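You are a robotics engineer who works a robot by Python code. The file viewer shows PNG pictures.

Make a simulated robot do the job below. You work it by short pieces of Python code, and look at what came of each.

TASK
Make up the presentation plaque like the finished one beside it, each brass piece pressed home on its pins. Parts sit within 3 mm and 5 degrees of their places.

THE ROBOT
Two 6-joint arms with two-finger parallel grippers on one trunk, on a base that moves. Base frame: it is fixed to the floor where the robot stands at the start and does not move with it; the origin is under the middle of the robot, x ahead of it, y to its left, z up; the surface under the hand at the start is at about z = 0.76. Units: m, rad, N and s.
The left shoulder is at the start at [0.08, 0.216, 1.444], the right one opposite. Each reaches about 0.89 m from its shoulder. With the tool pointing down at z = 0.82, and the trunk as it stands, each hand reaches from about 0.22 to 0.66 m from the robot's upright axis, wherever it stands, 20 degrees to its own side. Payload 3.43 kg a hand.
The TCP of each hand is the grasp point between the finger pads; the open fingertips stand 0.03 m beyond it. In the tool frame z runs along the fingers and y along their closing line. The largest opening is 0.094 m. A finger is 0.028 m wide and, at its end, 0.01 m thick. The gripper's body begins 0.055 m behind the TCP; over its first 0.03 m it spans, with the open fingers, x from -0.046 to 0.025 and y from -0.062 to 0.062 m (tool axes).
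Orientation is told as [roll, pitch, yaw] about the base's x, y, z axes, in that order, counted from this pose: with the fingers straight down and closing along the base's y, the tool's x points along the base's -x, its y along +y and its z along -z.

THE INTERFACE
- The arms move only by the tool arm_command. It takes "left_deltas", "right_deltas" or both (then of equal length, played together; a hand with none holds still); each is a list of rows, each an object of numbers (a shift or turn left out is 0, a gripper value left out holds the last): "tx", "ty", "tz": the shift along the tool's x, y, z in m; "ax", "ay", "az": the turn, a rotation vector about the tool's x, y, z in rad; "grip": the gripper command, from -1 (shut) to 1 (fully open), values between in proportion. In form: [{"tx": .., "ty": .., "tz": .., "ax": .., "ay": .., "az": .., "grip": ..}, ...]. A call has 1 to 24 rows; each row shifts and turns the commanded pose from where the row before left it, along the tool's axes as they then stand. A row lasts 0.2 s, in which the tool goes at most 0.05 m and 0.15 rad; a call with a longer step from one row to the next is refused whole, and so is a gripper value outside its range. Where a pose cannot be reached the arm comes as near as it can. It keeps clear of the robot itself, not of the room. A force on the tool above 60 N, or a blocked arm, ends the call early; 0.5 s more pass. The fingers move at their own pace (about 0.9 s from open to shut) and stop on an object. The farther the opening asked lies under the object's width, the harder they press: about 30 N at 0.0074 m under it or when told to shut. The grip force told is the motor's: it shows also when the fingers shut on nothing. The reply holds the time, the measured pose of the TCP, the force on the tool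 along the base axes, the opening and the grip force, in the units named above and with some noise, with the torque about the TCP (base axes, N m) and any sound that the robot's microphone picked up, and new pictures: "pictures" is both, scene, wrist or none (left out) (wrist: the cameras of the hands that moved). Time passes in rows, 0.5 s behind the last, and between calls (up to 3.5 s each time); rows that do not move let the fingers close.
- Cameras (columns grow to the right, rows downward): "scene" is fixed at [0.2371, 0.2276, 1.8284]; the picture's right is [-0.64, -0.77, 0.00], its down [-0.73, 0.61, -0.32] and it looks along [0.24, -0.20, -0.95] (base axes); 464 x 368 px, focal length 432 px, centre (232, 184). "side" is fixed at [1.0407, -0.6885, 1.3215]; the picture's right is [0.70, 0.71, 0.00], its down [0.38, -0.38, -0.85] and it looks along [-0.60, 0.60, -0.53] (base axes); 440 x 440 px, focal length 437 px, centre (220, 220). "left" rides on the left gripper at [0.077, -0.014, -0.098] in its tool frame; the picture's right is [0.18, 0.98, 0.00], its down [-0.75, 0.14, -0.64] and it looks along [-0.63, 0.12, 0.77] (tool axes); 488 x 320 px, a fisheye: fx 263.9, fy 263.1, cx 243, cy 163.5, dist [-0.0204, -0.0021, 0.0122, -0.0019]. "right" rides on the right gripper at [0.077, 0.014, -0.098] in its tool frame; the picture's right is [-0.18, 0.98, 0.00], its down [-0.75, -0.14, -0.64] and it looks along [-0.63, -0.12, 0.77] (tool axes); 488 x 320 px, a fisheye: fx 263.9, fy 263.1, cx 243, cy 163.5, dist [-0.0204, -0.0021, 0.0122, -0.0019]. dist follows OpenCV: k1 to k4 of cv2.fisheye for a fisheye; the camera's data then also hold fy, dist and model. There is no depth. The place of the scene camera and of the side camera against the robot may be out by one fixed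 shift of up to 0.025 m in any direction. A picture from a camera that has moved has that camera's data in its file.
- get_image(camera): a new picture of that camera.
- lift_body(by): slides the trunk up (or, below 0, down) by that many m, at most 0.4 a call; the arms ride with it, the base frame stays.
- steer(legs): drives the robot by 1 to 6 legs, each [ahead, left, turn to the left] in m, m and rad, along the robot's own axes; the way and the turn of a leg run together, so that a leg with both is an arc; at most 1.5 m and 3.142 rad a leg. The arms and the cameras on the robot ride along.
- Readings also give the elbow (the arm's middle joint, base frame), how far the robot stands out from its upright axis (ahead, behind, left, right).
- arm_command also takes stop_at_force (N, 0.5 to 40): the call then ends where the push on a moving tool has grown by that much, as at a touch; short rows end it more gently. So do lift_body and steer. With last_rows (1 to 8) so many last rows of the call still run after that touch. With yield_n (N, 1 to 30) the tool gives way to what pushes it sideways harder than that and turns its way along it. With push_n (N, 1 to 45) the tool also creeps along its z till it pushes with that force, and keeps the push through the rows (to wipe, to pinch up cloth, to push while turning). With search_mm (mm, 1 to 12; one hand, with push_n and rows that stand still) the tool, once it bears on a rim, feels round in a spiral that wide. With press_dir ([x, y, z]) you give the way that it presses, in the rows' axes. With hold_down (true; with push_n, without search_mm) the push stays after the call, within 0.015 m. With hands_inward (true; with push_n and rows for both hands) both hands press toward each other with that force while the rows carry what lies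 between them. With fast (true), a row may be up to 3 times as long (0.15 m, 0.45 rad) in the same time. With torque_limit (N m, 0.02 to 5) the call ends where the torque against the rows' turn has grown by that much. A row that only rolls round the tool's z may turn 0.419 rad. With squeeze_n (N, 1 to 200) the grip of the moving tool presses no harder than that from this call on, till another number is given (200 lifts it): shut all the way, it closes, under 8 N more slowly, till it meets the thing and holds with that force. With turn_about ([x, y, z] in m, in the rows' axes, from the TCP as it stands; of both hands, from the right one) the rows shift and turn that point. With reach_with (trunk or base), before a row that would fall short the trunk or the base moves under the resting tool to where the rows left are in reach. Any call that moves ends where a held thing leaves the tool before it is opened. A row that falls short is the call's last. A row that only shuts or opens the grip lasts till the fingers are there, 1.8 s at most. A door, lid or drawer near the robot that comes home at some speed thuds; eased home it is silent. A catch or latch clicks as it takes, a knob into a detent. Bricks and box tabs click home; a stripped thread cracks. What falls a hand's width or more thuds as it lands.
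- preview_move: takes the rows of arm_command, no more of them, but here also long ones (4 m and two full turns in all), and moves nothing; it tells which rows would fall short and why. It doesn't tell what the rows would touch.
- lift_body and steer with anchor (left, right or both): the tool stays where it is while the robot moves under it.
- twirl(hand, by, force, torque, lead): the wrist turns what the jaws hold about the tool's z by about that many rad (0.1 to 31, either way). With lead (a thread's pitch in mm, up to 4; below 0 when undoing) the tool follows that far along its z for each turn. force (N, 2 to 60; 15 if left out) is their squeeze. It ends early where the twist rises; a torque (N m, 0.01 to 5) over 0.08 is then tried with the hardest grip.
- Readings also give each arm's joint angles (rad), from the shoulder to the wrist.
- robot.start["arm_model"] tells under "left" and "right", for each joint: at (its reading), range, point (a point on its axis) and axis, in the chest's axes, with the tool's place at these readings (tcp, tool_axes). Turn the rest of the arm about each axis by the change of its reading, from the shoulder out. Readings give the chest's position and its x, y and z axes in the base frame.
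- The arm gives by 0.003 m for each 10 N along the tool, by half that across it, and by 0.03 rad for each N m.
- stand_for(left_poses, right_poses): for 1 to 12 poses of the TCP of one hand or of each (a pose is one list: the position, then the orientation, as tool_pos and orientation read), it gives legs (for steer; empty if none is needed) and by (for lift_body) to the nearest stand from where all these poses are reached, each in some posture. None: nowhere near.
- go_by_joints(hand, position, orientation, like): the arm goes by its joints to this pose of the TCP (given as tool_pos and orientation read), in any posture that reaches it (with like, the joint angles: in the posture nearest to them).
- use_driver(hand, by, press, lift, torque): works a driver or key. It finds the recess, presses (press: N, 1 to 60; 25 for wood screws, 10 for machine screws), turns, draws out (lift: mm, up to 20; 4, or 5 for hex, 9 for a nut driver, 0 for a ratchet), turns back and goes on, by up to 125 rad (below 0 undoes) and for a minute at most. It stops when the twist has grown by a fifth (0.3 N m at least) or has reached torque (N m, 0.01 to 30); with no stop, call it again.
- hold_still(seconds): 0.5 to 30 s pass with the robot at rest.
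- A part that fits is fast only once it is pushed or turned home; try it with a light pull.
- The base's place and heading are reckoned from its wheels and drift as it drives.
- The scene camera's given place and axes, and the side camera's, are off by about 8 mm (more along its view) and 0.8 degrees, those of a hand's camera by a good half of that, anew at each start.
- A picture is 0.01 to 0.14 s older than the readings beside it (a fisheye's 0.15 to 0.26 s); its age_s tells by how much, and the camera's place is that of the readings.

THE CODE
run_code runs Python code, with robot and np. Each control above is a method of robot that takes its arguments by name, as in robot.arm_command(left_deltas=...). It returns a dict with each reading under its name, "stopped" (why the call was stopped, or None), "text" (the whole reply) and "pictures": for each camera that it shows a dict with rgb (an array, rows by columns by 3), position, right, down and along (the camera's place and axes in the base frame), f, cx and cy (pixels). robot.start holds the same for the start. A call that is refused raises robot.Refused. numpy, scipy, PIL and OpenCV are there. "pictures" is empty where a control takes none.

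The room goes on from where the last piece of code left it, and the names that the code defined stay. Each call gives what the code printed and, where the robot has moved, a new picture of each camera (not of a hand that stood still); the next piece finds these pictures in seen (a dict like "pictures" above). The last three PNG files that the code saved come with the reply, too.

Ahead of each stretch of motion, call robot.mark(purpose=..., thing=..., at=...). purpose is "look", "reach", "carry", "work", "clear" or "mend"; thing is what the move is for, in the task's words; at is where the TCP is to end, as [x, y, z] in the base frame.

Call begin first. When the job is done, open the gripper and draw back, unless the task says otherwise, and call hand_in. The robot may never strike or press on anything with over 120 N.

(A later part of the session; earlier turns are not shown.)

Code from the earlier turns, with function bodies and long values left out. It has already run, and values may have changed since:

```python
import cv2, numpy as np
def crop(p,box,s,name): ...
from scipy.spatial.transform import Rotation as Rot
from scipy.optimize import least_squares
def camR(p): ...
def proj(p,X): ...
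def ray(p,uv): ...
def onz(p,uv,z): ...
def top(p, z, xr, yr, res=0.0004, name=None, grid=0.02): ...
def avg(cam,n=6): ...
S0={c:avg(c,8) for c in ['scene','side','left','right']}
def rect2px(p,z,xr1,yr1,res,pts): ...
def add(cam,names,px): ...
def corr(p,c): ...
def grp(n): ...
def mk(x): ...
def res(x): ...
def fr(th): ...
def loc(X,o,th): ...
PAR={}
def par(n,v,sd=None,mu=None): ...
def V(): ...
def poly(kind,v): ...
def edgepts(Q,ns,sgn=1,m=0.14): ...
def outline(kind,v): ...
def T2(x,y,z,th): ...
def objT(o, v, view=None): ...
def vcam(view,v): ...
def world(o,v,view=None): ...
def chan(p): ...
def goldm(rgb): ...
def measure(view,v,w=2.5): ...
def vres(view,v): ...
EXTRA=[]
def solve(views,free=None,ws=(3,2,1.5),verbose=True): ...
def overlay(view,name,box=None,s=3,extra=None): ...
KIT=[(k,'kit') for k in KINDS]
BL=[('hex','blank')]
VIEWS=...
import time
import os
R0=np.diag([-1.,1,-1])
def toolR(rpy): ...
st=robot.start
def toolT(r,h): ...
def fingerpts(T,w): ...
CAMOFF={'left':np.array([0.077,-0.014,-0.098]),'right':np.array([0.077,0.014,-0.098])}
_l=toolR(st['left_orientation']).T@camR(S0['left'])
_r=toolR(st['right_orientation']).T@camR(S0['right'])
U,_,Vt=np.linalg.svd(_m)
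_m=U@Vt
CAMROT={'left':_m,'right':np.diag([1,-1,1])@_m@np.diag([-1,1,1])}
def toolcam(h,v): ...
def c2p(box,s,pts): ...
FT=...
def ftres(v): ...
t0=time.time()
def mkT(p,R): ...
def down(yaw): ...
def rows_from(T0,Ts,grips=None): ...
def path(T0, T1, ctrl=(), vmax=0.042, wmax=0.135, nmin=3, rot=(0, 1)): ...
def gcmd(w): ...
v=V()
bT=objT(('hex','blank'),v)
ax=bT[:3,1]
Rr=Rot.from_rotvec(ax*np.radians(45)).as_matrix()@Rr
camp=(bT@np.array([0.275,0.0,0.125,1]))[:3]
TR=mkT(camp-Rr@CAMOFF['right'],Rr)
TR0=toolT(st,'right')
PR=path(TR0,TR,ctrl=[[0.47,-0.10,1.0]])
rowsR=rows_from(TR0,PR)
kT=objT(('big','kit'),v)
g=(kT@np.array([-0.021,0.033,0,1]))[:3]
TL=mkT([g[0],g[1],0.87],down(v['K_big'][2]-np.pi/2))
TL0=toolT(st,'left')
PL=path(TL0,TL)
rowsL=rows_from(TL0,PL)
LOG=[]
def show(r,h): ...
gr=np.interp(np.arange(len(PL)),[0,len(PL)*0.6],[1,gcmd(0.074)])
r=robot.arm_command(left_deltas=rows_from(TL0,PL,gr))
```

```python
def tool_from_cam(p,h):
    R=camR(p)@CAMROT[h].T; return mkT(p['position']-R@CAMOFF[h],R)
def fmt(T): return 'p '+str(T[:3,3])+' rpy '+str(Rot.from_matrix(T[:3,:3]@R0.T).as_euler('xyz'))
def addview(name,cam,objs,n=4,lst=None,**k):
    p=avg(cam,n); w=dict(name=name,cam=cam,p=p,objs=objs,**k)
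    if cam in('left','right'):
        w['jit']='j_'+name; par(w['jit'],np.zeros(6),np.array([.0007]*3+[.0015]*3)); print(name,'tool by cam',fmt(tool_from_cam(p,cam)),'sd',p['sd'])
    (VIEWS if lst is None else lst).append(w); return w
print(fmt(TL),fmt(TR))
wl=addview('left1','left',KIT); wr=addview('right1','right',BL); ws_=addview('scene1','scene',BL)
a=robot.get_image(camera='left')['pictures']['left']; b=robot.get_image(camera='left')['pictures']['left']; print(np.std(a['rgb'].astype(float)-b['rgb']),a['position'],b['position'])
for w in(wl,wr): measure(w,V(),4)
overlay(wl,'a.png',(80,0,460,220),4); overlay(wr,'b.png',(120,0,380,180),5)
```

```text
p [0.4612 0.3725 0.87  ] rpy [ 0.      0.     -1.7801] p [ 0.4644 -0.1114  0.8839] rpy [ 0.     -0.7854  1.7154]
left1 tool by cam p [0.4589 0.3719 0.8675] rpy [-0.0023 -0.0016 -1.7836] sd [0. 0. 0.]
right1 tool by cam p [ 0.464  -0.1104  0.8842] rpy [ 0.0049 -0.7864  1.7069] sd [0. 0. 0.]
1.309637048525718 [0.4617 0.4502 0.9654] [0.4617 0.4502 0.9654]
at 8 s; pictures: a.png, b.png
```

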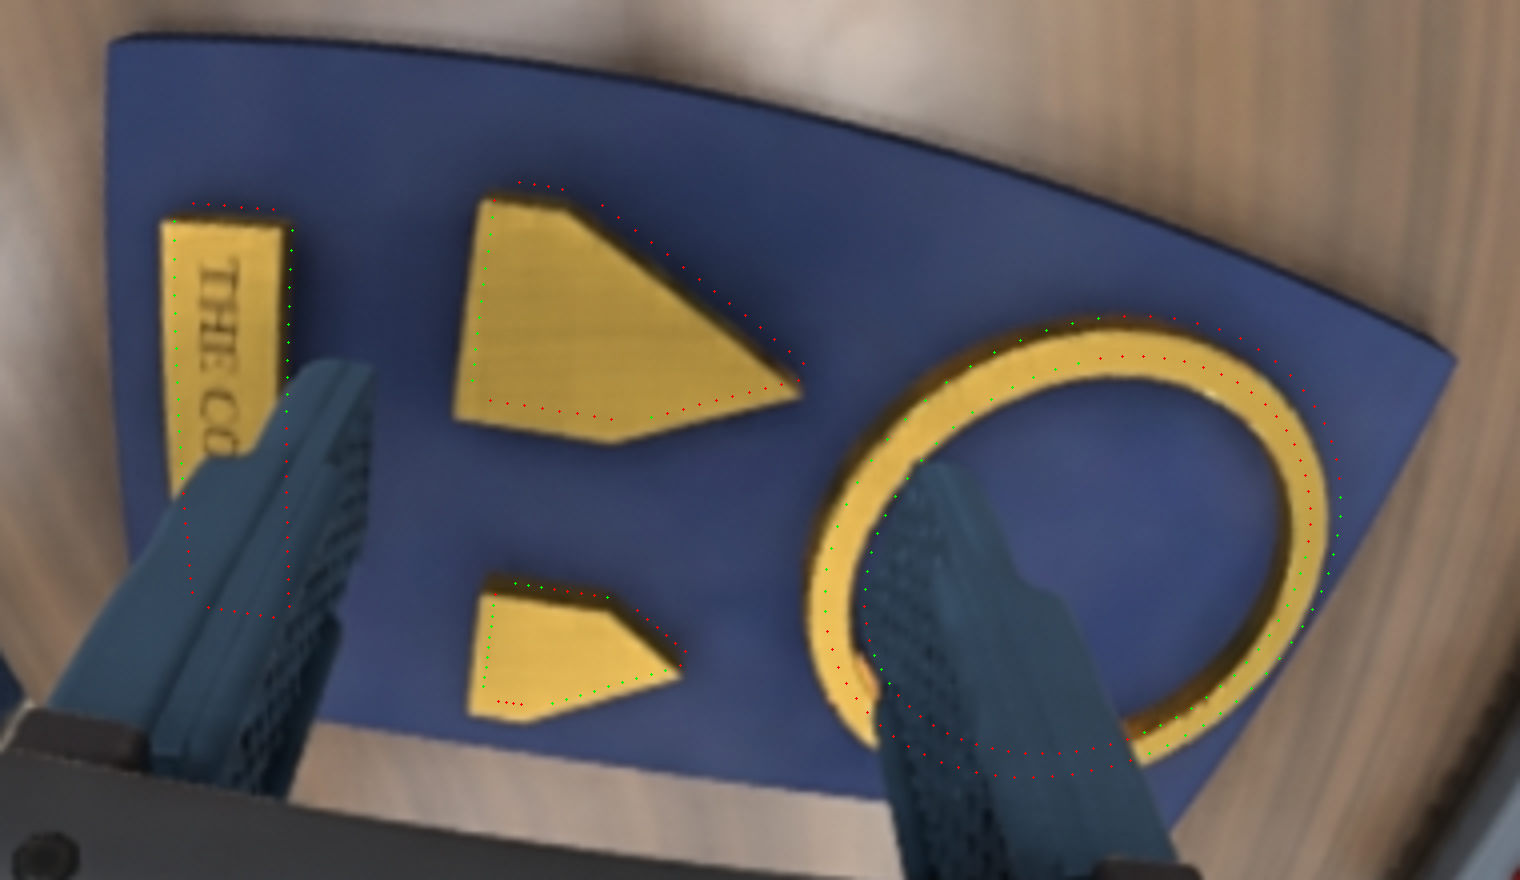

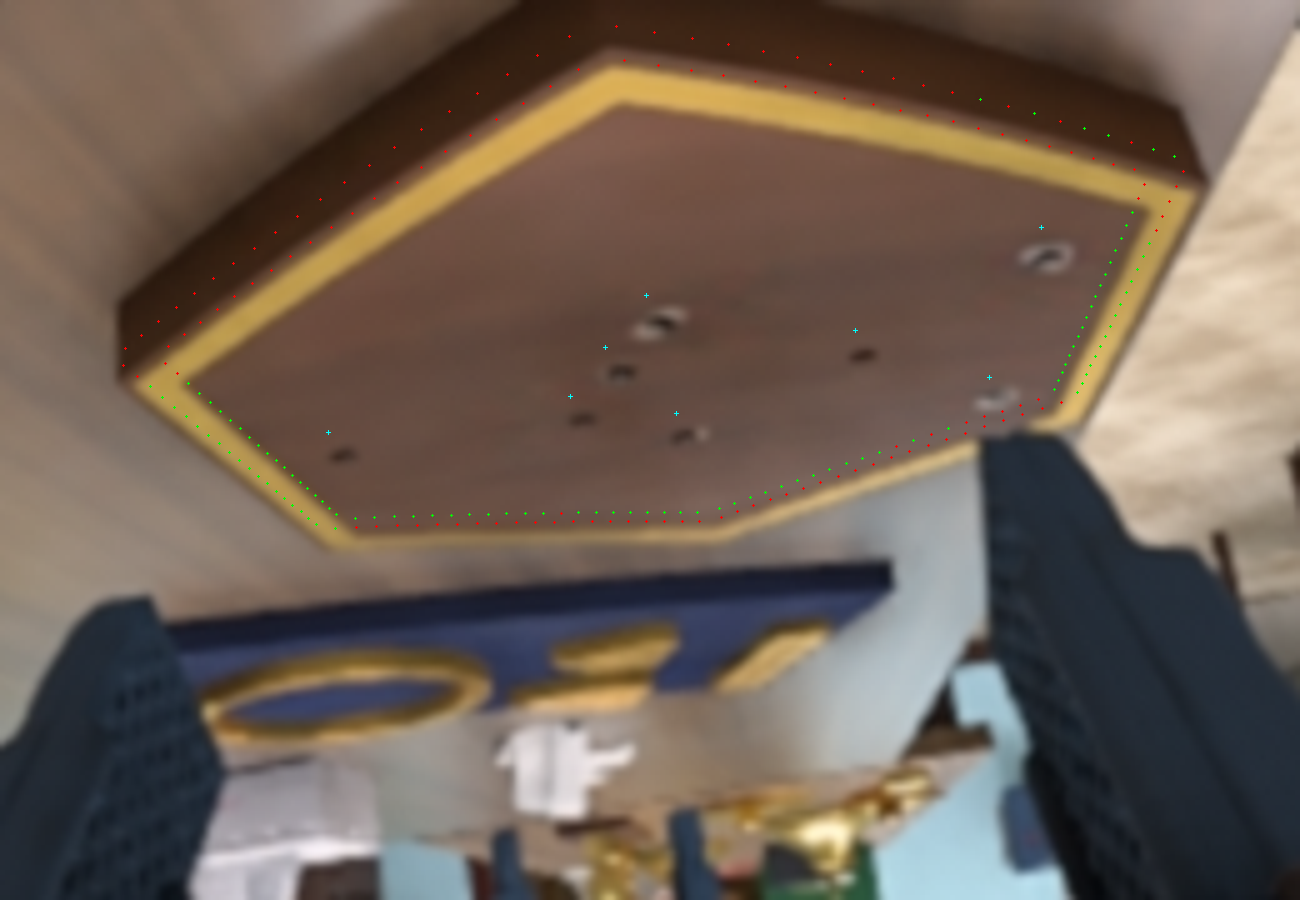

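```python
def prealign(w,pts,free=None):
    # pts: (object, local xy, uv); sets the view's jitter so that edges can be measured
    free=free or [w['jit']]; n=[len(PAR[k]['v']) for k in free]
    def f(x):
        v=V(); v.update(dict(zip(free,np.split(x,np.cumsum(n)[:-1])))); q=vcam(w,v)
        X=np.array([(objT(o,v,w)@np.array([*l,0,1]))[:3] for o,l,uv in pts])
        return np.r_[(proj(q,X)-np.array([p[2] for p in pts])).ravel(),(x-x0)/0.02]
    x0=np.concatenate([PAR[k]['v'] for k in free]); s=least_squares(f,x0,x_scale=0.001)
    for k,a in zip(free,np.split(s.x,np.cumsum(n)[:-1])): PAR[k]['v']=a
    print('prealign',s.x,'rms',np.sqrt(np.mean(s.fun[:2*len(pts)]**2)))
v=V()
pl=[(('big','kit'),l,uv) for l,uv in zip(poly('big',v),c2p((80,0),4,[(482,200),(454,417),(612,443),(803,398),(567,210)]))]+[(('small','kit'),l,uv) for l,uv in zip(poly('small',v),c2p((80,0),4,[(482,594),(469,713),(524,722),(683,677),(609,609)]))]+[(('plate','kit'),poly('plate',v)[i],uv) for i,uv in zip((0,3),c2p((80,0),4,[(161,221),(283,227)]))]
pl+=[(('ring','kit'),(0,0),c2p((80,0),4,[(1082,575)])[0])][:0]
prealign(wl,pl)
hx=lambda i,v:v['hex'][0]*np.array([np.cos(i*np.pi/3),np.sin(i*np.pi/3)])
prealign(wr,[(('hex','blank'),hx(i,v),uv) for i,uv in zip((0,1,2,3,5),c2p((120,0),5,[(613,66),(137,384),(335,548),(722,540),(1195,194)]))])
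wr['holes']=dict(zip(range(8),c2p((120,0),5,[(343,455),(863,355),(686,436),(582,419),(622,372),(660,323),(996,398),(1046,257)])))
wr['hsig']=1.0
t0=time.time(); solve(VIEWS,ws=(4,2)); print(time.time()-t0)
for k in PAR:
    if k.startswith('j_'): print(k,PAR[k]['v'])
print(ftres(V())*.8)
overlay(wl,'a.png',(80,0,460,220),4); overlay(wr,'b.png',(120,0,380,180),5)
```

```text
prealign [ 0.0037 -0.0034 -0.0013  0.0008 -0.0011 -0.0074] rms 0.5531208914826294
prealign [-0.0027 -0.0037 -0.0053  0.0029 -0.0016 -0.0012] rms 0.14816788810666673
scene0 1014 rms px 0.146 med 0.078
side0 1064 rms px 0.158 med 0.095
left0 244 rms px 0.173 med 0.081
right0 578 rms px 0.148 med 0.088
left1 226 rms px 0.243 med 0.115
right1 238 rms px 0.151 med 0.106
scene1 240 rms px 0.115 med 0.063
c_scene [-0.0003 -0.0081  0.0079 -0.0075  0.0029  0.0013] +- [0.0035 0.0035 0.0035 0.001  0.0011 0.0014]
bias_scene [0.1653] +- [0.0161]
c_side [-0.0014 -0.0077  0.0084  0.0029 -0.0024 -0.0109] +- [0.0035 0.0035 0.0035 0.0004 0.0012 0.0008]
bias_side [0.1941] +- [0.0171]
c_left [ 0.0022  0.0018  0.0004  0.003  -0.0007 -0.0056] +- [0.0004 0.0006 0.0008 0.0014 0.0015 0.0015]
bias_left [0.3907] +- [0.0333]
c_right [0.005  0.0025 0.0005 0.0051 0.0029 0.0131] +- [0.0003 0.0006 0.0008 0.0011 0.0015 0.0012]
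bias_right [0.4024] +- [0.0215]
shift [-0.0055  0.004  -0.0169] +- [0.0035 0.0035 0.0037]
zp [0.7786] +- [0.0008]
zk [0.7821] +- [0.0008]
h [0.0093] +- [0.0001]
hp [0.0073] +- [0.0001]
hex [0.1204 0.112 ] +- [0.0002 0.0002]
ring [0.0652 0.0562] +- [0.0001 0.0001]
big [0.0447 0.0318 0.0173 0.0651 0.0155] +- [0.0002 0.0003 0.0002 0.0002 0.0003]
small [0.0357 0.0283 0.0141 0.0473 0.0134] +- [0.0002 0.0004 0.0002 0.0003 0.0004]
plate [0.0494 0.0123] +- [0.0001 0.0001]
L_ring [-0.0001  0.0202] +- [0.0001 0.0001]
L_big [ 0.0032 -0.0054] +- [0.0001 0.0001]
L_small [ 0.0059 -0.0055] +- [0.0002 0.0001]
L_plate [ 0.0001 -0.0773] +- [0.0002 0.0002]
model [ 0.5436 -0.4549 -1.455 ] +- [0.001  0.0013 0.0016]
blank [0.4266 0.0381 0.1446] +- [0.0005 0.0006 0.0015]
K_ring [ 0.5597  0.3121 -0.2164] +- [0.0005 0.0005 0.01  ]
K_big [ 0.4224  0.3576 -0.2119] +- [0.0005 0.0005 0.0037]
K_small [ 0.4231  0.3134 -0.218 ] +- [0.0005 0.0005 0.0059]
K_plate [ 0.3698  0.3532 -0.2152] +- [0.0005 0.0006 0.0028]
holes [ 0.0001  0.0806  0.0003 -0.0409 -0.0308  0.0024 -0.0091  0.025   0.0129  0.0133  0.0327  0.0024 -0.038  -0.077   0.0383 -0.0778] +- [0.0006 0.0005 0.001  0.0007 0.0005 0.0005 0.0005 0.0005 0.0006 0.0005 0.0006 0.0005 0.001  0.0008 0.001  0.0008]
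ftip [-0.0004 -0.0008] +- [0.0002 0.0009]
57.31143283843994
j_left0 [-0.0006 -0.0019 -0.0007 -0.0002 -0.0001  0.0004]
j_right0 [ 0.0003  0.0004 -0.0008  0.0002 -0.0002  0.0007]
j_left1 [ 0.001   0.     -0.001   0.0013  0.0005 -0.0007]
j_right1 [-0.0001 -0.0009 -0.0003  0.0009  0.0003  0.0005]
[ 1.1799  0.9309 -1.1467 -0.2993 -0.4954  0.2828  0.2026 -0.2703  0.7302  0.6415 -0.3725  0.191  -0.322   0.1228]
at 8 s; pictures: a.png, b.png
```

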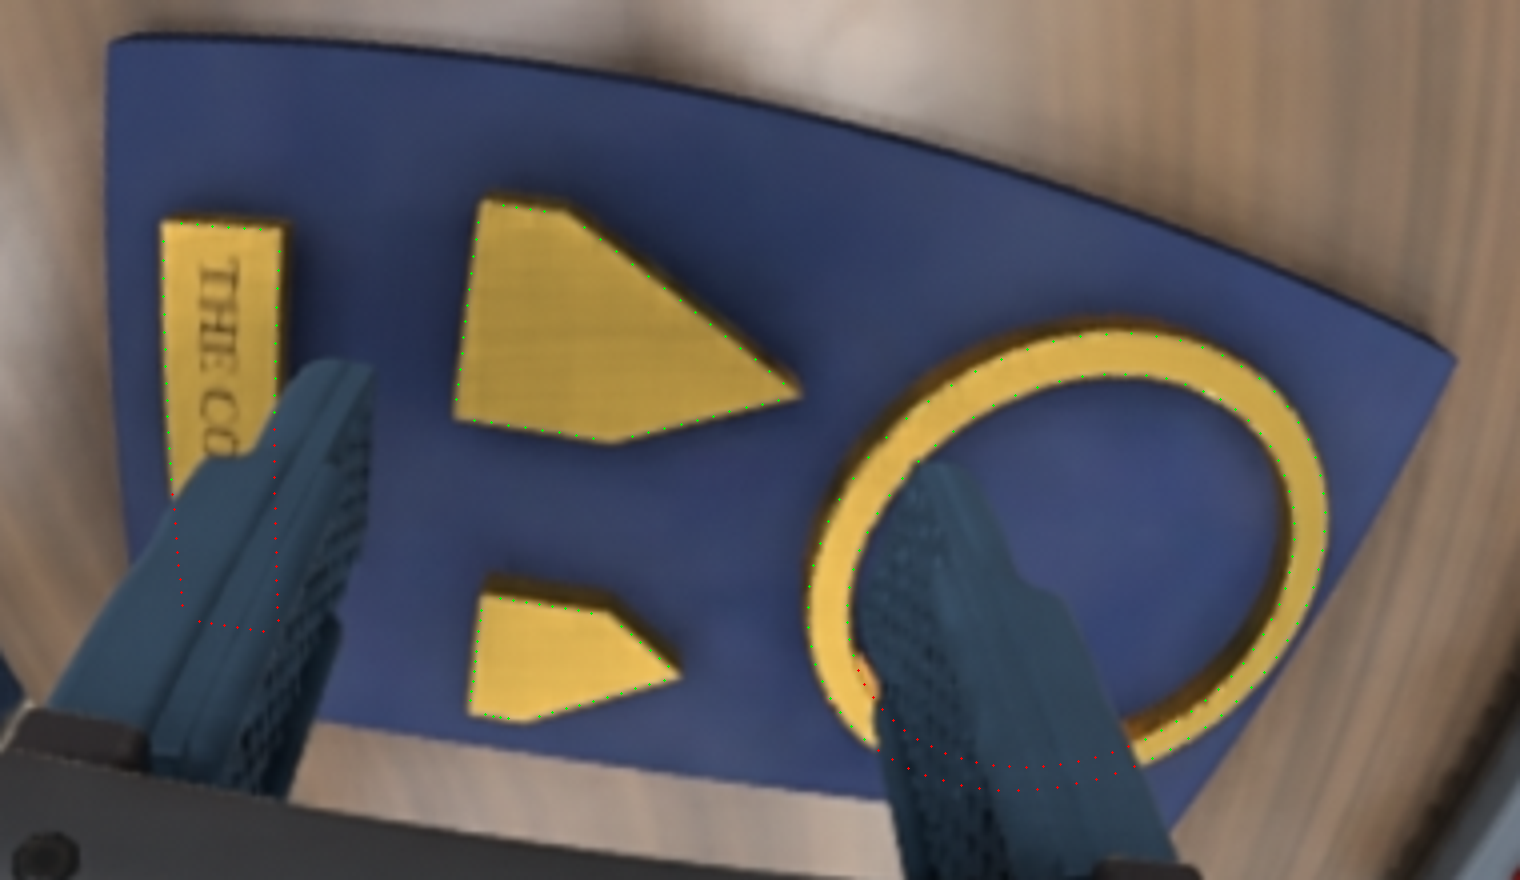

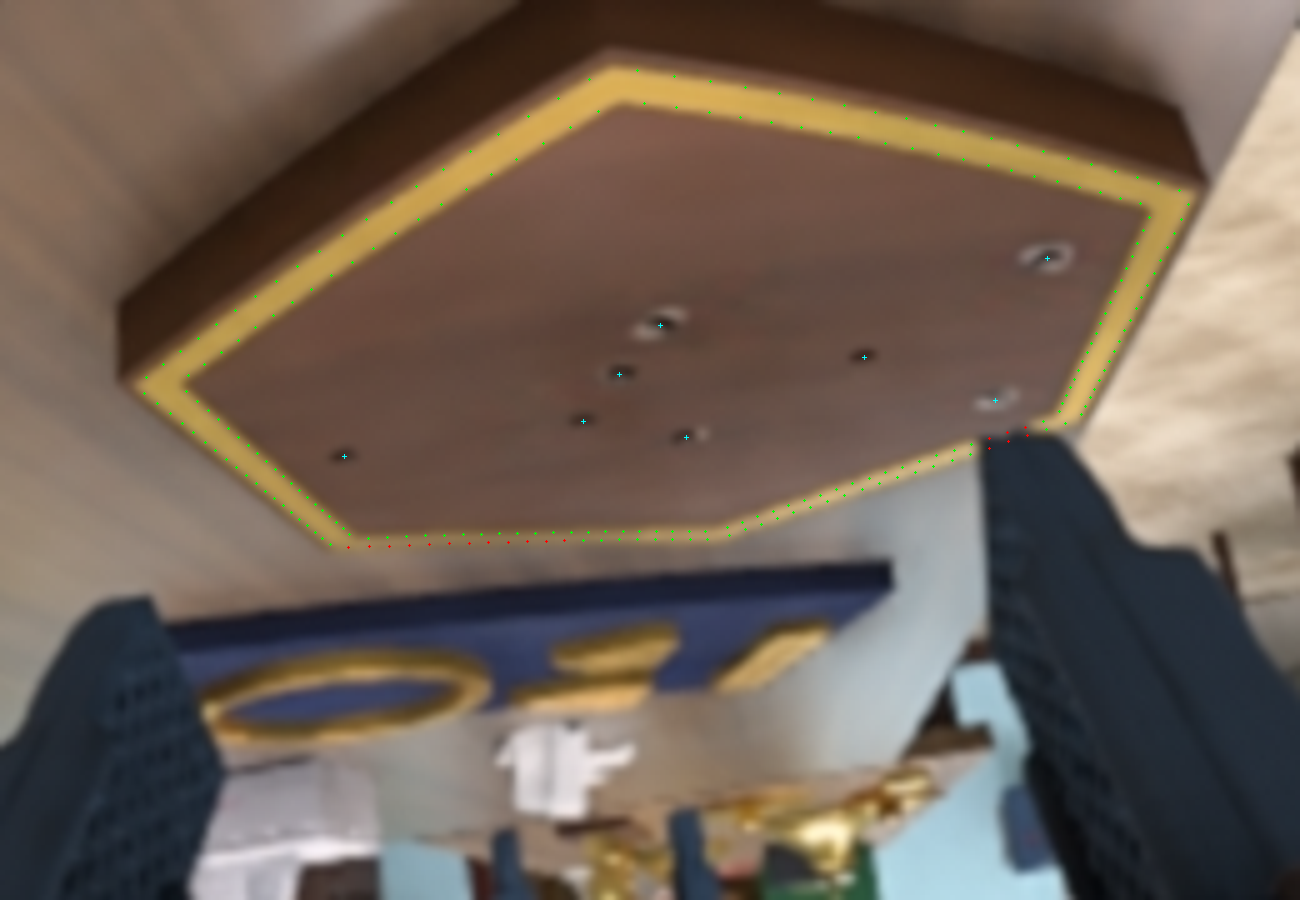

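```python
VW={w['name']:w for w in VIEWS}
def tri(obs):
    v=V(); A=np.zeros((3,3)); b=np.zeros(3); qs=[]
    for n,uv in obs:
        q=vcam(VW[n] if isinstance(n,str) else n,v); qs.append(q); d=ray(q,uv); wgt=1/np.sum((q['position']-[.45,.2,.78])**2); Mx=(np.eye(3)-np.outer(d,d))*wgt; A+=Mx; b+=Mx@q['position']
    X=np.linalg.solve(A,b); return X,[np.round(proj(q,X)-uv,1) for q,(n,uv) in zip(qs,obs)]
one=lambda box,s,p:c2p(box,s,[p])[0]
print(tri([('scene0',one((60,150),5,(71,391))),('side0',one((195,135),6,(1286,334))),('left1',one((80,0),4,(1458,360))),('left0',one((0,0),5,(845,853))),('right0',one((90,0),4,(1337,506)))]))
print(tri([('scene0',one((60,150),5,(390,237))),('side0',one((195,135),6,(1015,438))),('left0',one((0,0),5,(376,693)))]))
print(tri([('scene0',one((60,150),5,(657,800))),('side0',one((195,135),6,(536,172))),('right1',one((120,0),5,(892,587)))]))
print(tri([('side0',one((195,135),6,(790,95))),('left1',one((80,0),4,(108,43)))]))
v=V()
ex=[]
for k in('small','big'):
    T=objT((k,'kit'),v)
    for dz in(-0.006,-0.008,-0.010):
        ex+=[(T@np.array([*l,dz,1]))[:3] for l in poly(k,v)]
overlay(wl,'a.png',(180,120,330,200),10,extra=np.array(ex))
T=objT(('big','model'),v); ex=[(T@np.array([*l,dz,1]))[:3] for l in poly('big',v) for dz in(-0.006,-0.008,-0.010)]
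overlay(VIEWS[1],'b.png',(50,295,150,375),12,extra=np.array(ex))
```

```text
(array([0.6538, 0.3784, 0.7738]), [array([-0.2,  0.6]), array([-0. , -0.9]), array([-0.3, -0.8]), array([-0.7,  0. ]), array([-0. ,  0.3])])
(array([0.6193, 0.2123, 0.7709]), [array([0.1, 0.3]), array([-0.2,  0.2]), array([-0. ,  0.1])])
(array([0.3247, 0.2764, 0.7706]), [array([-0.7, -0.8]), array([ 0.5, -0.3]), array([ 0.3, -0.1])])
(array([0.3585, 0.4416, 0.7713]), [array([0.4, 0.3]), array([-0.1,  0.1])])
at 8 s; pictures: a.png, b.png
```

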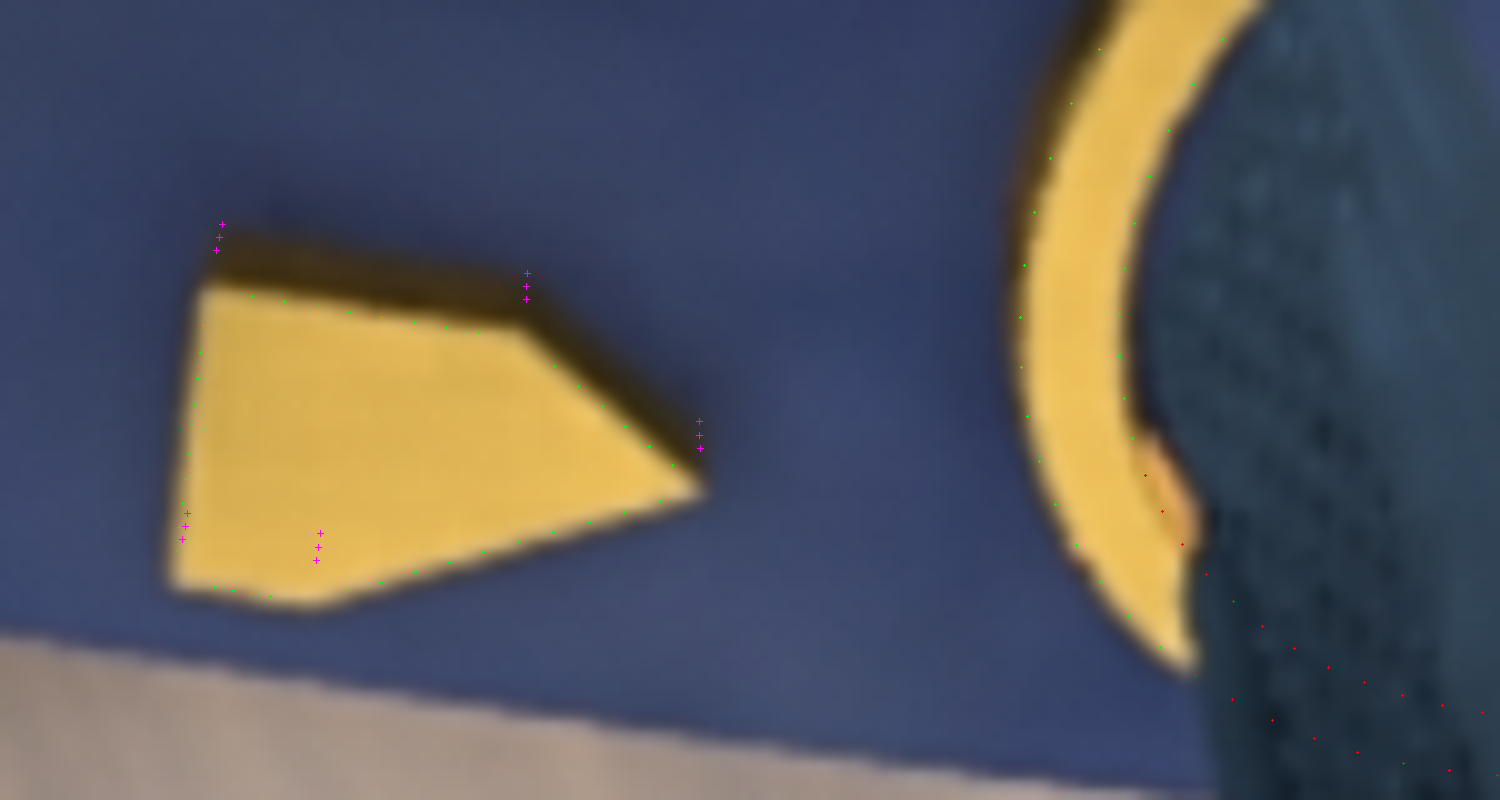

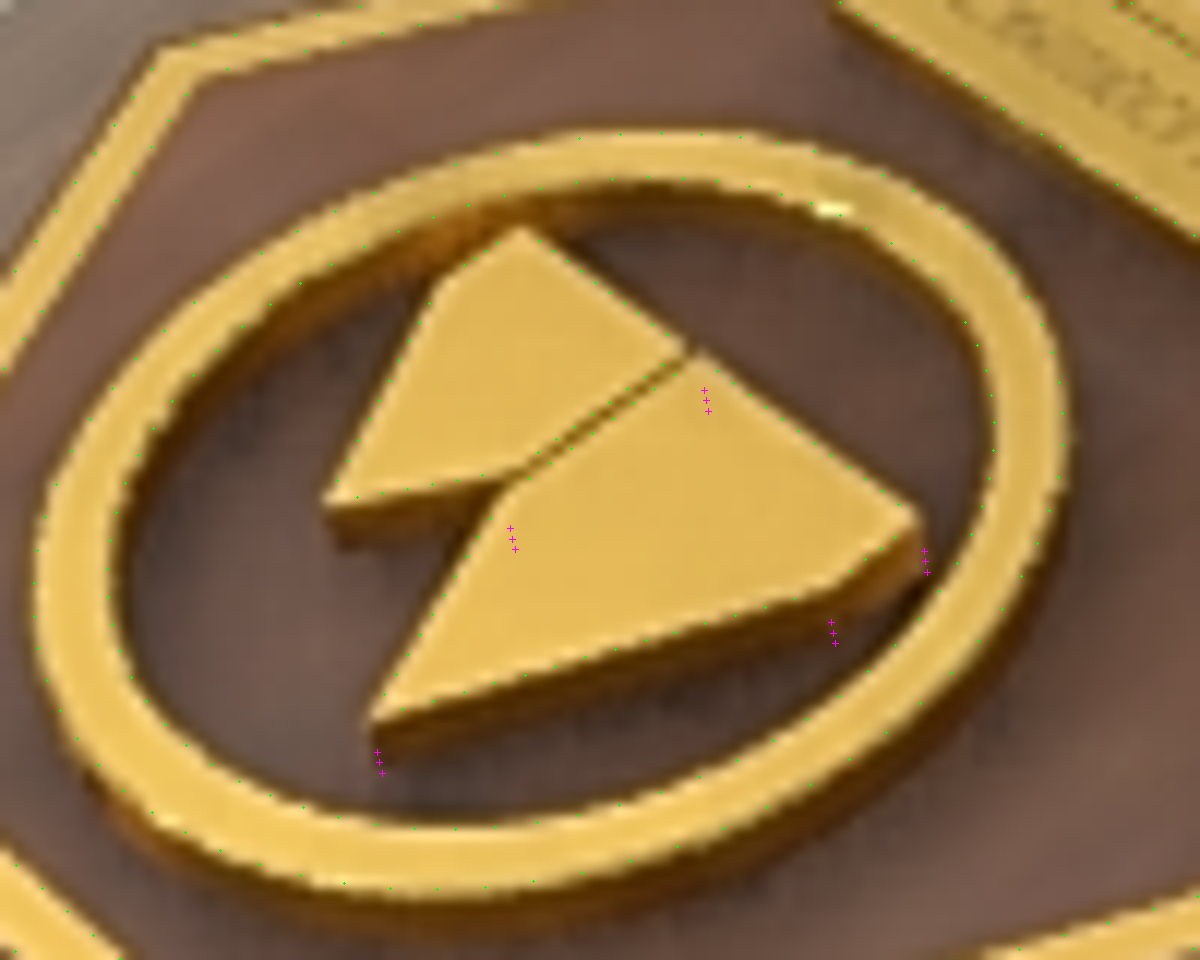

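```python
def truetool(w,h=None):
    h=h or w['cam']; v=V(); q=vcam(w,v); tc=toolcam(h,v); R=camR(q)@camR(tc).T; return mkT(q['position']-R@tc['position'],R)
def locate(w,ws=(4,2,1.5),extra=(),verbose=False):
    sv=EXTRA[:]; EXTRA[:]=[]
    PAR[w['jit']]['sd']=np.array([.002]*3+[.004]*3)
    solve([w],free=[w['jit'],*extra],ws=ws,verbose=verbose); EXTRA[:]=sv
    PAR[w['jit']]['sd']=np.array([.0007]*3+[.0015]*3)
    e=vres(w,V())*0.3; T=truetool(w); print(w['name'],len(e),'rms %.2f'%np.sqrt(np.mean(e**2)),'tool',fmt(T)); return T
Tn=truetool(wl); print(fmt(Tn))
v=V(); kT=objT(('big','kit'),v); rc=(np.linalg.inv(kT)@objT(('ring','kit'),v))[:2,3]; print('ring in big',rc)
for uc in(-0.021,-0.023):
    print(uc,np.hypot(uc+0.014-rc[0],0.0328+0.036+0.010-rc[1])-v['ring'][0])
def graspT(kind,u,vv,depth,where='kit'):
    T=objT((kind,where),V()); th=np.arctan2(T[1,1],T[0,1]); return mkT((T@np.array([u,vv,0.03-depth,1]))[:3],down(th-np.pi/2))
G=graspT('big',-0.022,0.0326,0.0075); print(fmt(G))
A=G.copy(); A[2,3]+=0.016
robot.mark(purpose='reach',thing='large brass peak',at=G[:3,3].tolist())
Pq=path(Tn,A,vmax=0.02); r=robot.arm_command(left_deltas=rows_from(Tn,Pq,[gcmd(0.071)]*len(Pq))); show(r,'left')
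w2=addview('left2','left',KIT); Tn=locate(w2); print('aim',fmt(A))
overlay(w2,'a.png',(80,0,460,220),4,extra=fingerpts(Tn,r['left_gripper_width']))
```

```text
p [0.4599 0.3726 0.8682] rpy [-0.0027 -0.0003 -1.7827]
ring in big [0.0156 0.1438]
-0.021 0.003616109290955266
-0.023 0.004299628053060112
p [0.4589 0.3722 0.8046] rpy [ 0.      0.     -1.7827]
t 9.7 stopped None | left [0.4586, 0.3726, 0.822] [-0.002, 0.0, -1.782] F [0.1, -0.2, -0.3] M [-0.01, 0.01, -0.01] w 0.0714 g 0.1
left2 tool by cam p [0.4582 0.3714 0.8211] rpy [-0.0005 -0.002  -1.7842] sd [0. 0. 0.]
left2 190 rms 0.30 tool p [0.4595 0.3709 0.8208] rpy [-0.0026 -0.0005 -1.7856]
aim p [0.4589 0.3722 0.8206] rpy [ 0.      0.     -1.7827]
at 10 s; pictures: scene, left, side, a.png
```

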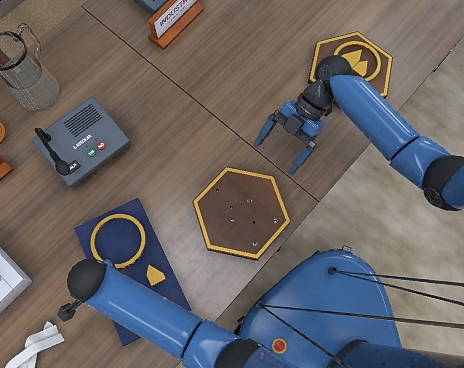

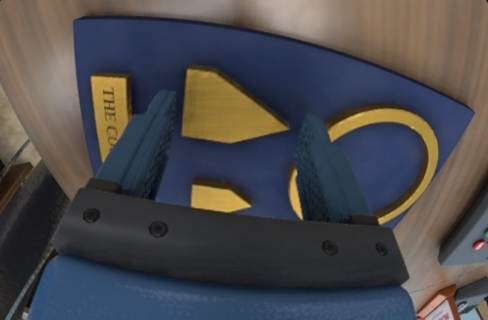

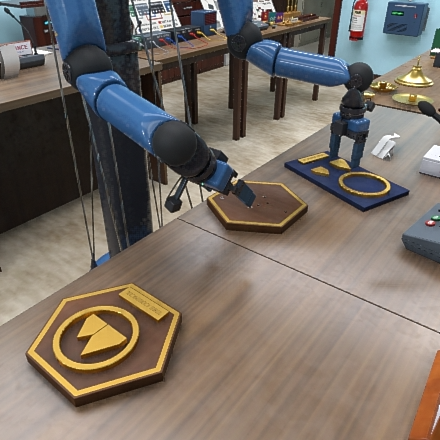

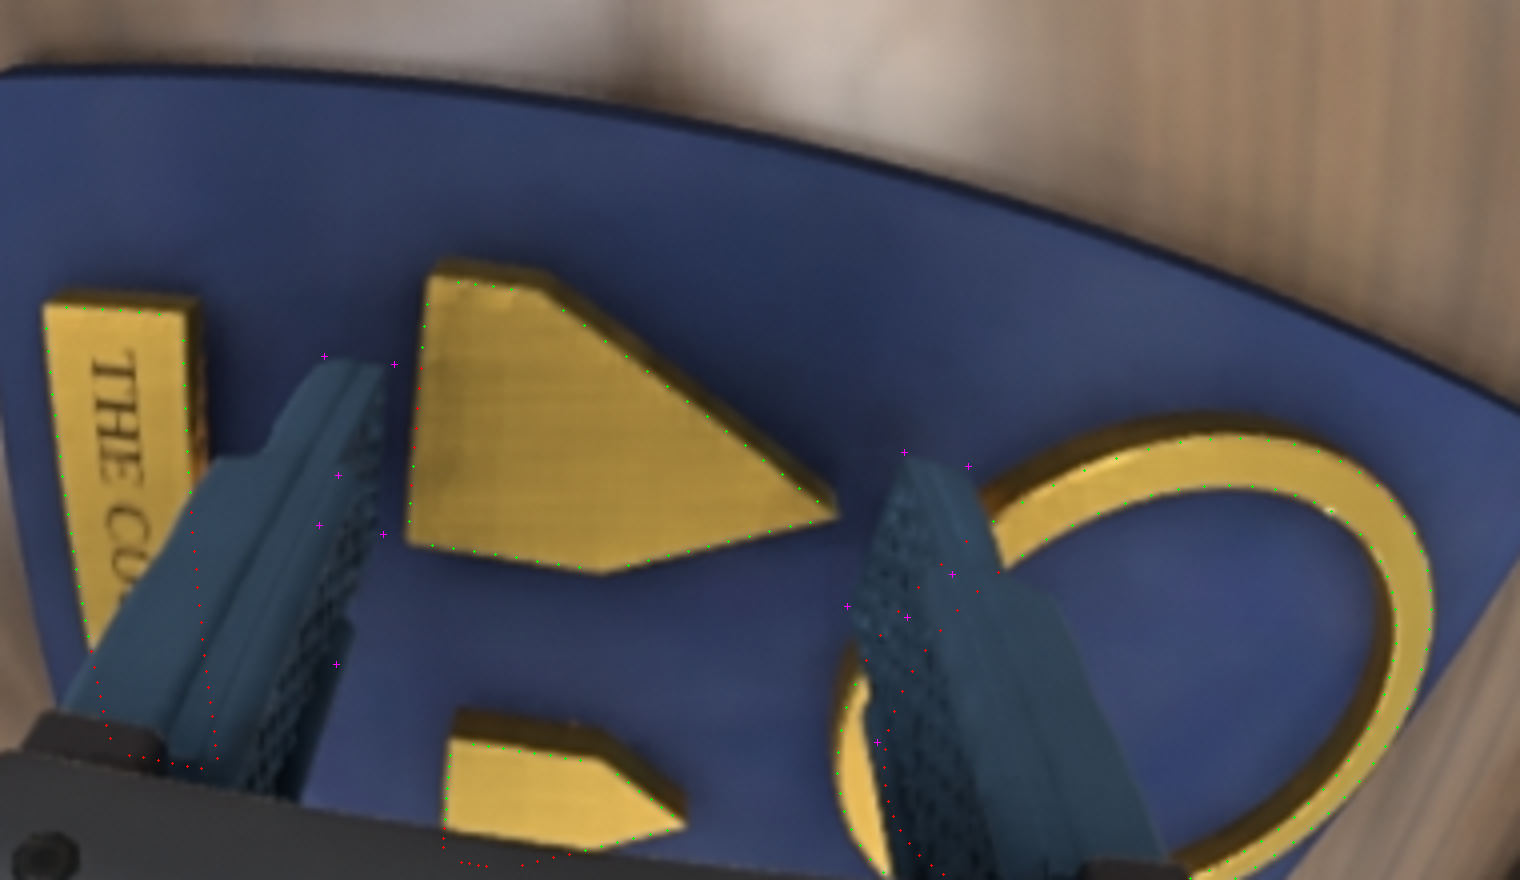

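```python
class Rec(dict):
    def __getitem__(s,k): s.used.add(k); return dict.__getitem__(s,k)
def solve(views,free=None,ws=(3,2,1.5),verbose=True,iters=4):
    rob=lambda e:np.sign(e)*np.sqrt(2.0*np.log1p(e*e/2.0))
    for w_ in ws:
        for w in views: measure(w,V(),w_)
        blocks=[(lambda v,w=w:vres(w,v)) for w in views]+[(lambda v,e=e:np.atleast_1d(e(v))) for e in EXTRA]
        deps=[]
        for b in blocks:
            v=Rec(V()); v.used=set(); b(v); deps.append(v.used)
        fr_=[n for n in(free or list(PAR)) if any(n in d for d in deps)]; sl={}; k=0
        for n in fr_: sl[n]=slice(k,k+len(PAR[n]['v'])); k+=len(PAR[n]['v'])
        for it in range(iters):
            H=np.zeros((k,k)); g=np.zeros(k); v=V()
            Js=[]
            for bi,(b,d) in enumerate(zip(blocks,deps)):
                r0=b(v); J=np.zeros((len(r0),k))
                if it<2 or True:
                    for n in fr_:
                        if n in d:
                            for j in range(len(v[n])):
                                v2=dict(v); a=v[n].copy(); a[j]+=1e-6; v2[n]=a; J[:,sl[n].start+j]=(b(v2)-r0)/1e-6
                Js.append((r0,J,bi<len(views)))
            dx=np.zeros(k)
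            for inner in range(6):
                H=np.zeros((k,k)); g=np.zeros(k)
                for r0,J,ro in Js:
                    e=r0+J@dx; wt=1/(1+e*e/2.0) if ro and(it>0 or inner>0) else (1/(1+e*e/50) if ro else np.ones(len(e)))
                    H+=J.T@(J*wt[:,None]); g+=J.T@(wt*r0)
                for n in fr_:
                    if PAR[n]['sd'] is not None:
                        ii=np.arange(k)[sl[n]]; H[ii,ii]+=1/PAR[n]['sd']**2; g[ii]+=(v[n]-PAR[n]['mu'])/PAR[n]['sd']**2
                dx=-np.linalg.solve(H,g)
            for n in fr_: PAR[n]['v']=v[n]+dx[sl[n]]
            if it>0 and np.abs(dx).max()<2e-4: break
    sd=np.sqrt(np.diag(np.linalg.inv(H)))
    if verbose:
        for w in views:
            e=vres(w,V())*w.get('sig',0.3); print(w['name'],len(e),'rms px %.3f med %.3f'%(np.sqrt(np.mean(e**2)),np.median(abs(e))),PAR[w['jit']]['v'] if 'jit' in w else '')
        for n in fr_:
            if not n.startswith('j_') and (verbose is True or n in verbose): print(n,PAR[n]['v'],'+-',sd[sl[n]])
# finger corners seen in the two newer views (opening known from the readings)
FT2=[('left',[[.014,-.037,.03],[.014,.037,.03],[-.014,.037,.03]],c2p((80,0),4,[(374,366),(918,461),(859,612)])),
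     ('left',[[.014,-.0357,.03],[.014,.0357,.03],[-.014,.0357,.03]],c2p((80,0),4,[(386,366),(907,457),(853,610)]))]
def ftres(v):
    r=[]
    for h,X,uv in [(h,*FT[h]) for h in FT]+FT2:
        X=np.array(X); X=X+np.stack([np.sign(X[:,0])*v['ftip'][0],np.sign(X[:,1])*v['ftip'][2],0*X[:,0]+v['ftip'][1]],-1)
        r.append(((proj(toolcam(h,v),X)-uv)/0.8).ravel())
    return np.concatenate(r)
par('ftip',[0,0,0],np.array([0.001,0.0005,0.0005])); EXTRA[:]=[ftres]
t0=time.time(); solve(VIEWS,ws=(1.5,),iters=3); print(time.time()-t0, ftres(V())*.8)
Tn=truetool(w2); G=graspT('big',-0.022,V()['big'][3]/2,0.0075); print(fmt(Tn),fmt(G))
```

```text
scene0 1014 rms px 0.147 med 0.076 
side0 1064 rms px 0.158 med 0.094 
left0 244 rms px 0.183 med 0.086 [ 0.0003 -0.0015 -0.001  -0.0011  0.0009  0.0004]
right0 578 rms px 0.151 med 0.090 [-0.0003  0.0009  0.     -0.0001 -0.0003  0.0005]
left1 228 rms px 0.279 med 0.103 [ 0.0001 -0.     -0.0012  0.0011  0.0008 -0.0007]
right1 238 rms px 0.152 med 0.106 [ 0.0001 -0.0006  0.      0.0008  0.0004  0.0007]
scene1 240 rms px 0.115 med 0.063 
left2 190 rms px 0.262 med 0.134 [ 0.0007  0.0001  0.0007  0.001  -0.0013  0.0003]
c_scene [-0.0003 -0.0061  0.0057 -0.0076  0.0028  0.0007] +- [0.0035 0.0035 0.0035 0.001  0.0011 0.0013]
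bias_scene [0.1512] +- [0.0149]
c_side [-0.0013 -0.0055  0.0065  0.0028 -0.0029 -0.0113] +- [0.0035 0.0035 0.0035 0.0004 0.0011 0.0008]
bias_side [0.179] +- [0.0157]
c_left [ 0.0025  0.0018 -0.0009  0.0043 -0.0015 -0.006 ] +- [0.0003 0.0004 0.0008 0.0012 0.0013 0.0013]
bias_left [0.3919] +- [0.031]
c_right [ 0.0051  0.0026 -0.0018  0.0053  0.0034  0.0128] +- [0.0003 0.0004 0.0009 0.0011 0.0015 0.0012]
bias_right [0.3828] +- [0.0199]
shift [-0.0049  0.0023 -0.0136] +- [0.0035 0.0035 0.0037]
zp [0.7786] +- [0.0006]
zk [0.7821] +- [0.0006]
h [0.0093] +- [0.0001]
hp [0.0073] +- [0.0001]
hex [0.121  0.1124] +- [0.0002 0.0002]
ring [0.0655 0.0564] +- [0.0001 0.0001]
big [0.0451 0.0318 0.0174 0.0655 0.0154] +- [0.0001 0.0003 0.0002 0.0002 0.0002]
small [0.036  0.0283 0.0144 0.0475 0.0135] +- [0.0002 0.0003 0.0002 0.0002 0.0004]
plate [0.0497 0.0124] +- [0.0001 0.0001]
L_ring [-0.0001  0.0203] +- [0.0001 0.0001]
L_big [ 0.0033 -0.0055] +- [0.0001 0.0001]
L_small [ 0.0058 -0.0055] +- [0.0001 0.0001]
L_plate [ 0.0001 -0.0777] +- [0.0002 0.0002]
model [ 0.5439 -0.4579 -1.4543] +- [0.001  0.0014 0.0015]
blank [0.4261 0.0373 0.1453] +- [0.0005 0.0006 0.0014]
K_ring [ 0.5596  0.3126 -0.2162] +- [0.0004 0.0005 0.01  ]
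K_big [ 0.4217  0.3582 -0.2123] +- [0.0004 0.0005 0.003 ]
K_small [ 0.4223  0.314  -0.2159] +- [0.0004 0.0005 0.0052]
K_plate [ 0.3688  0.3538 -0.2142] +- [0.0005 0.0005 0.0023]
holes [ 0.0001  0.0809  0.0003 -0.0411 -0.0309  0.0024 -0.0091  0.0251  0.013   0.0134  0.0329  0.0024 -0.0381 -0.0774  0.0385 -0.0781] +- [0.0006 0.0005 0.001  0.0007 0.0005 0.0005 0.0005 0.0005 0.0006 0.0005 0.0006 0.0005 0.001  0.0008 0.001  0.0008]
ftip [-0.0001  0.      0.0012] +- [0.0002 0.0005 0.0003]
5.474483251571655 [-0.1348  0.6096 -0.534  -0.2698 -0.0277  0.6047 -0.2413 -0.3631  0.3158  0.6106  0.0839 -0.0179  0.0778 -0.0057  0.7048  0.2222 -0.4807 -0.4743
  0.0726 -0.3997 -0.0049  0.5159  0.1725  0.0768 -0.3749 -0.2293]
p [0.4587 0.371  0.8206] rpy [-0.0015 -0.0011 -1.7853] p [0.4583 0.3728 0.8046] rpy [ 0.      0.     -1.7831]
at 10 s; pictures: none, as the robot has not moved
```

```python
Pq=path(Tn,G,ctrl=[[G[0,3],G[1,3],Tn[2,3]-0.004]],vmax=0.006)
r=robot.arm_command(left_deltas=rows_from(Tn,Pq),stop_at_force=5); show(r,'left')
if r['stopped'] is None:
    r=robot.arm_command(left_deltas=[dict(grip=-1)]); show(r,'left'); print(r['text'][-300:])
w3=addview('left3','left',KIT,lst=[]); Tn=locate(w3)
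overlay(w3,'a.png',(80,0,460,220),4)
```

```text
t 10.8 stopped None | left [0.4607, 0.3737, 0.8063] [-0.002, 0.0, -1.782] F [0.2, 0.0, -0.2] M [0.01, 0.0, 0.0] w 0.0714 g 0.1
t 11.8 stopped None | left [0.4605, 0.3737, 0.8061] [0.004, 0.0, -1.785] F [-0.3, -0.5, 0.2] M [-0.03, 0.03, 0.02] w 0.066 g 29.8
ft joints allow a turn about the tool's z of: [0.698, -5.061]
trunk travel left (down, up): [-0.775, 0.065]
robot x, y, heading: [-0.0015, 0.0036, 0.004]
stands out: [0.534, 0.332, 0.478, 0.308]
chest position: [0.0013, -0.0011, 1.4431]
chest axes: [[1.0, 0.0, 0.0], [0.0, 1.0, 0.0], [0.0, 0.0, 1.0]]
left3 tool by cam p [0.4599 0.3748 0.8064] rpy [ 0.0036  0.0005 -1.7853] sd [0. 0. 0.]
left3 155 rms 0.32 tool p [0.4592 0.3738 0.8046] rpy [ 0.004   0.0015 -1.7854]
at 12 s; pictures: scene, left, side, a.png
```

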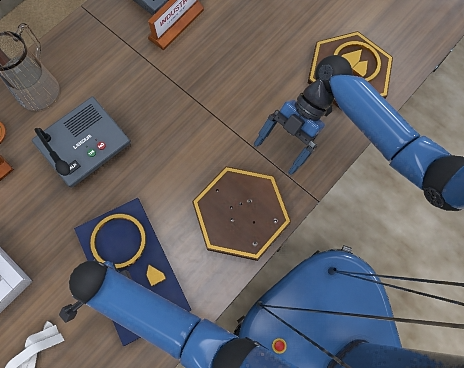

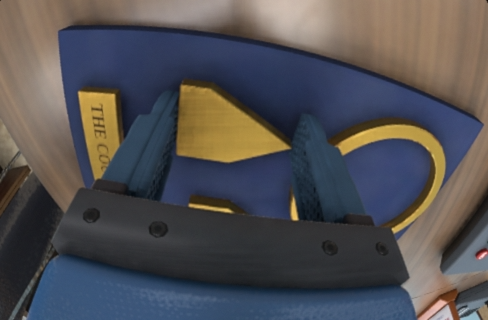

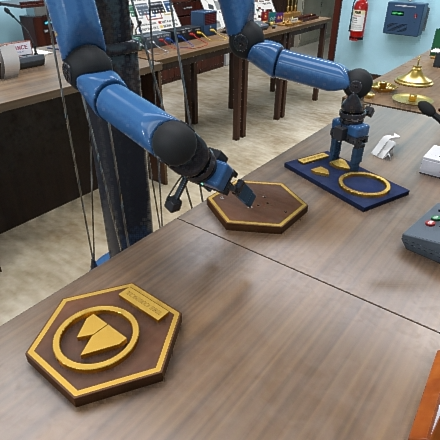

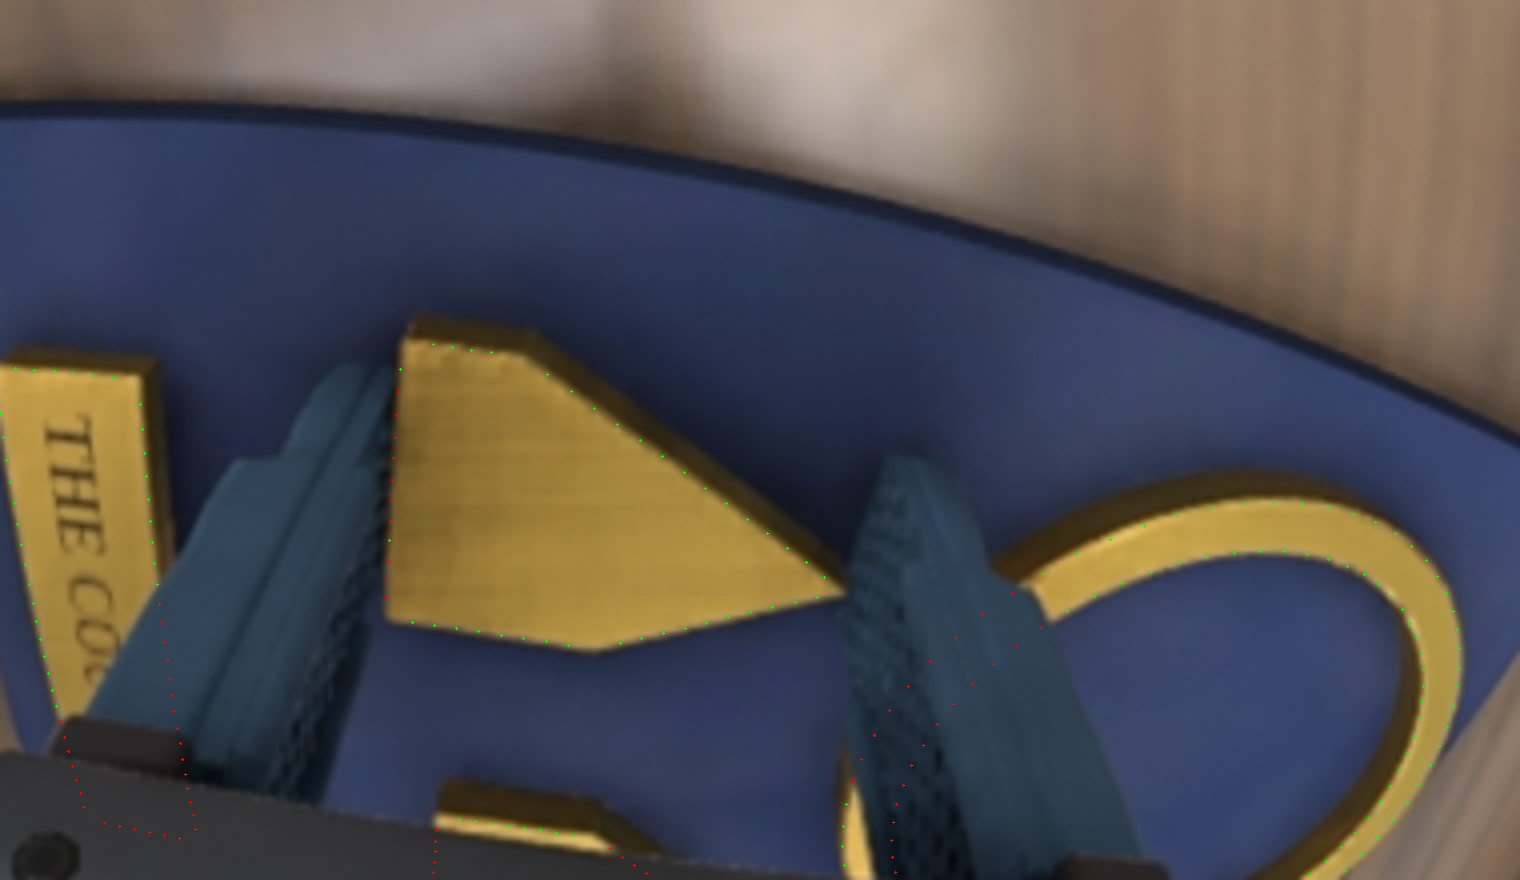

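```python
def goldm(rgb):
    r,g,b=rgb[...,0],rgb[...,1],rgb[...,2]; return (r>85)&(g>0.66*r)&(b<0.62*r)&(r>g)
UP=np.array([0,0,1.])
def arc(T0,T1,h0=0.06,h1=0.045,vmax=0.04):
    a,b=T0[:3,3],T1[:3,3]
    return path(T0,T1,ctrl=[a+UP*h0,a+UP*h0*1.4,b+UP*h1*1.4,b+UP*h1],vmax=vmax,rot=(0.1,0.9))
Tp=np.linalg.inv(Tn)@objT(('big','kit'),V()); print(Tp)
Tg=objT(('big','blank'),V())@np.linalg.inv(Tp); Hh=Tg.copy(); Hh[2,3]+=0.022
Pq=arc(Tn,Hh); print(len(Pq),[np.round(T[:3,3]-Tn[:3,3],4) for T in Pq[:3]],fmt(Hh))
rows=rows_from(Tn,Pq); print(robot.preview_move(left_deltas=rows)['text'])
robot.mark(purpose='carry',thing='large brass peak',at=Tg[:3,3].tolist())
r=robot.arm_command(left_deltas=rows); show(r,'left')
w4=addview('left4','left',BL); wr2=addview('right2','right',BL,lst=[])
overlay(w4,'a.png',(60,0,440,220),4); overlay(wr2,'b.png',(160,20,340,140),8)
```

```text
[[-1.      0.0023  0.0015 -0.0233]
 [ 0.0023  1.      0.004  -0.0335]
 [-0.0015  0.004  -1.      0.0223]
 [ 0.      0.      0.      1.    ]]
13 [array([-0.    , -0.0002,  0.012 ]), array([-0.0001, -0.0049,  0.0319]), array([-0.0006, -0.0242,  0.0508])] p [0.4509 0.0611 0.8324] rpy [ 0.004   0.0015 -1.4278]
every row is in reach
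t 14.9 stopped None | left [0.4545, 0.0645, 0.8345] [0.007, 0.003, -1.422] F [0.4, 0.4, -1.7] M [0.0, -0.03, 0.0] w 0.066 g 30.3
left4 tool by cam p [0.4536 0.0635 0.8342] rpy [ 0.0053  0.0016 -1.4204] sd [0. 0. 0.]
right2 tool by cam p [ 0.464  -0.1103  0.8842] rpy [ 0.005  -0.7863  1.7068] sd [0. 0. 0.]
at 15 s; pictures: scene, left, side, a.png, b.png
```

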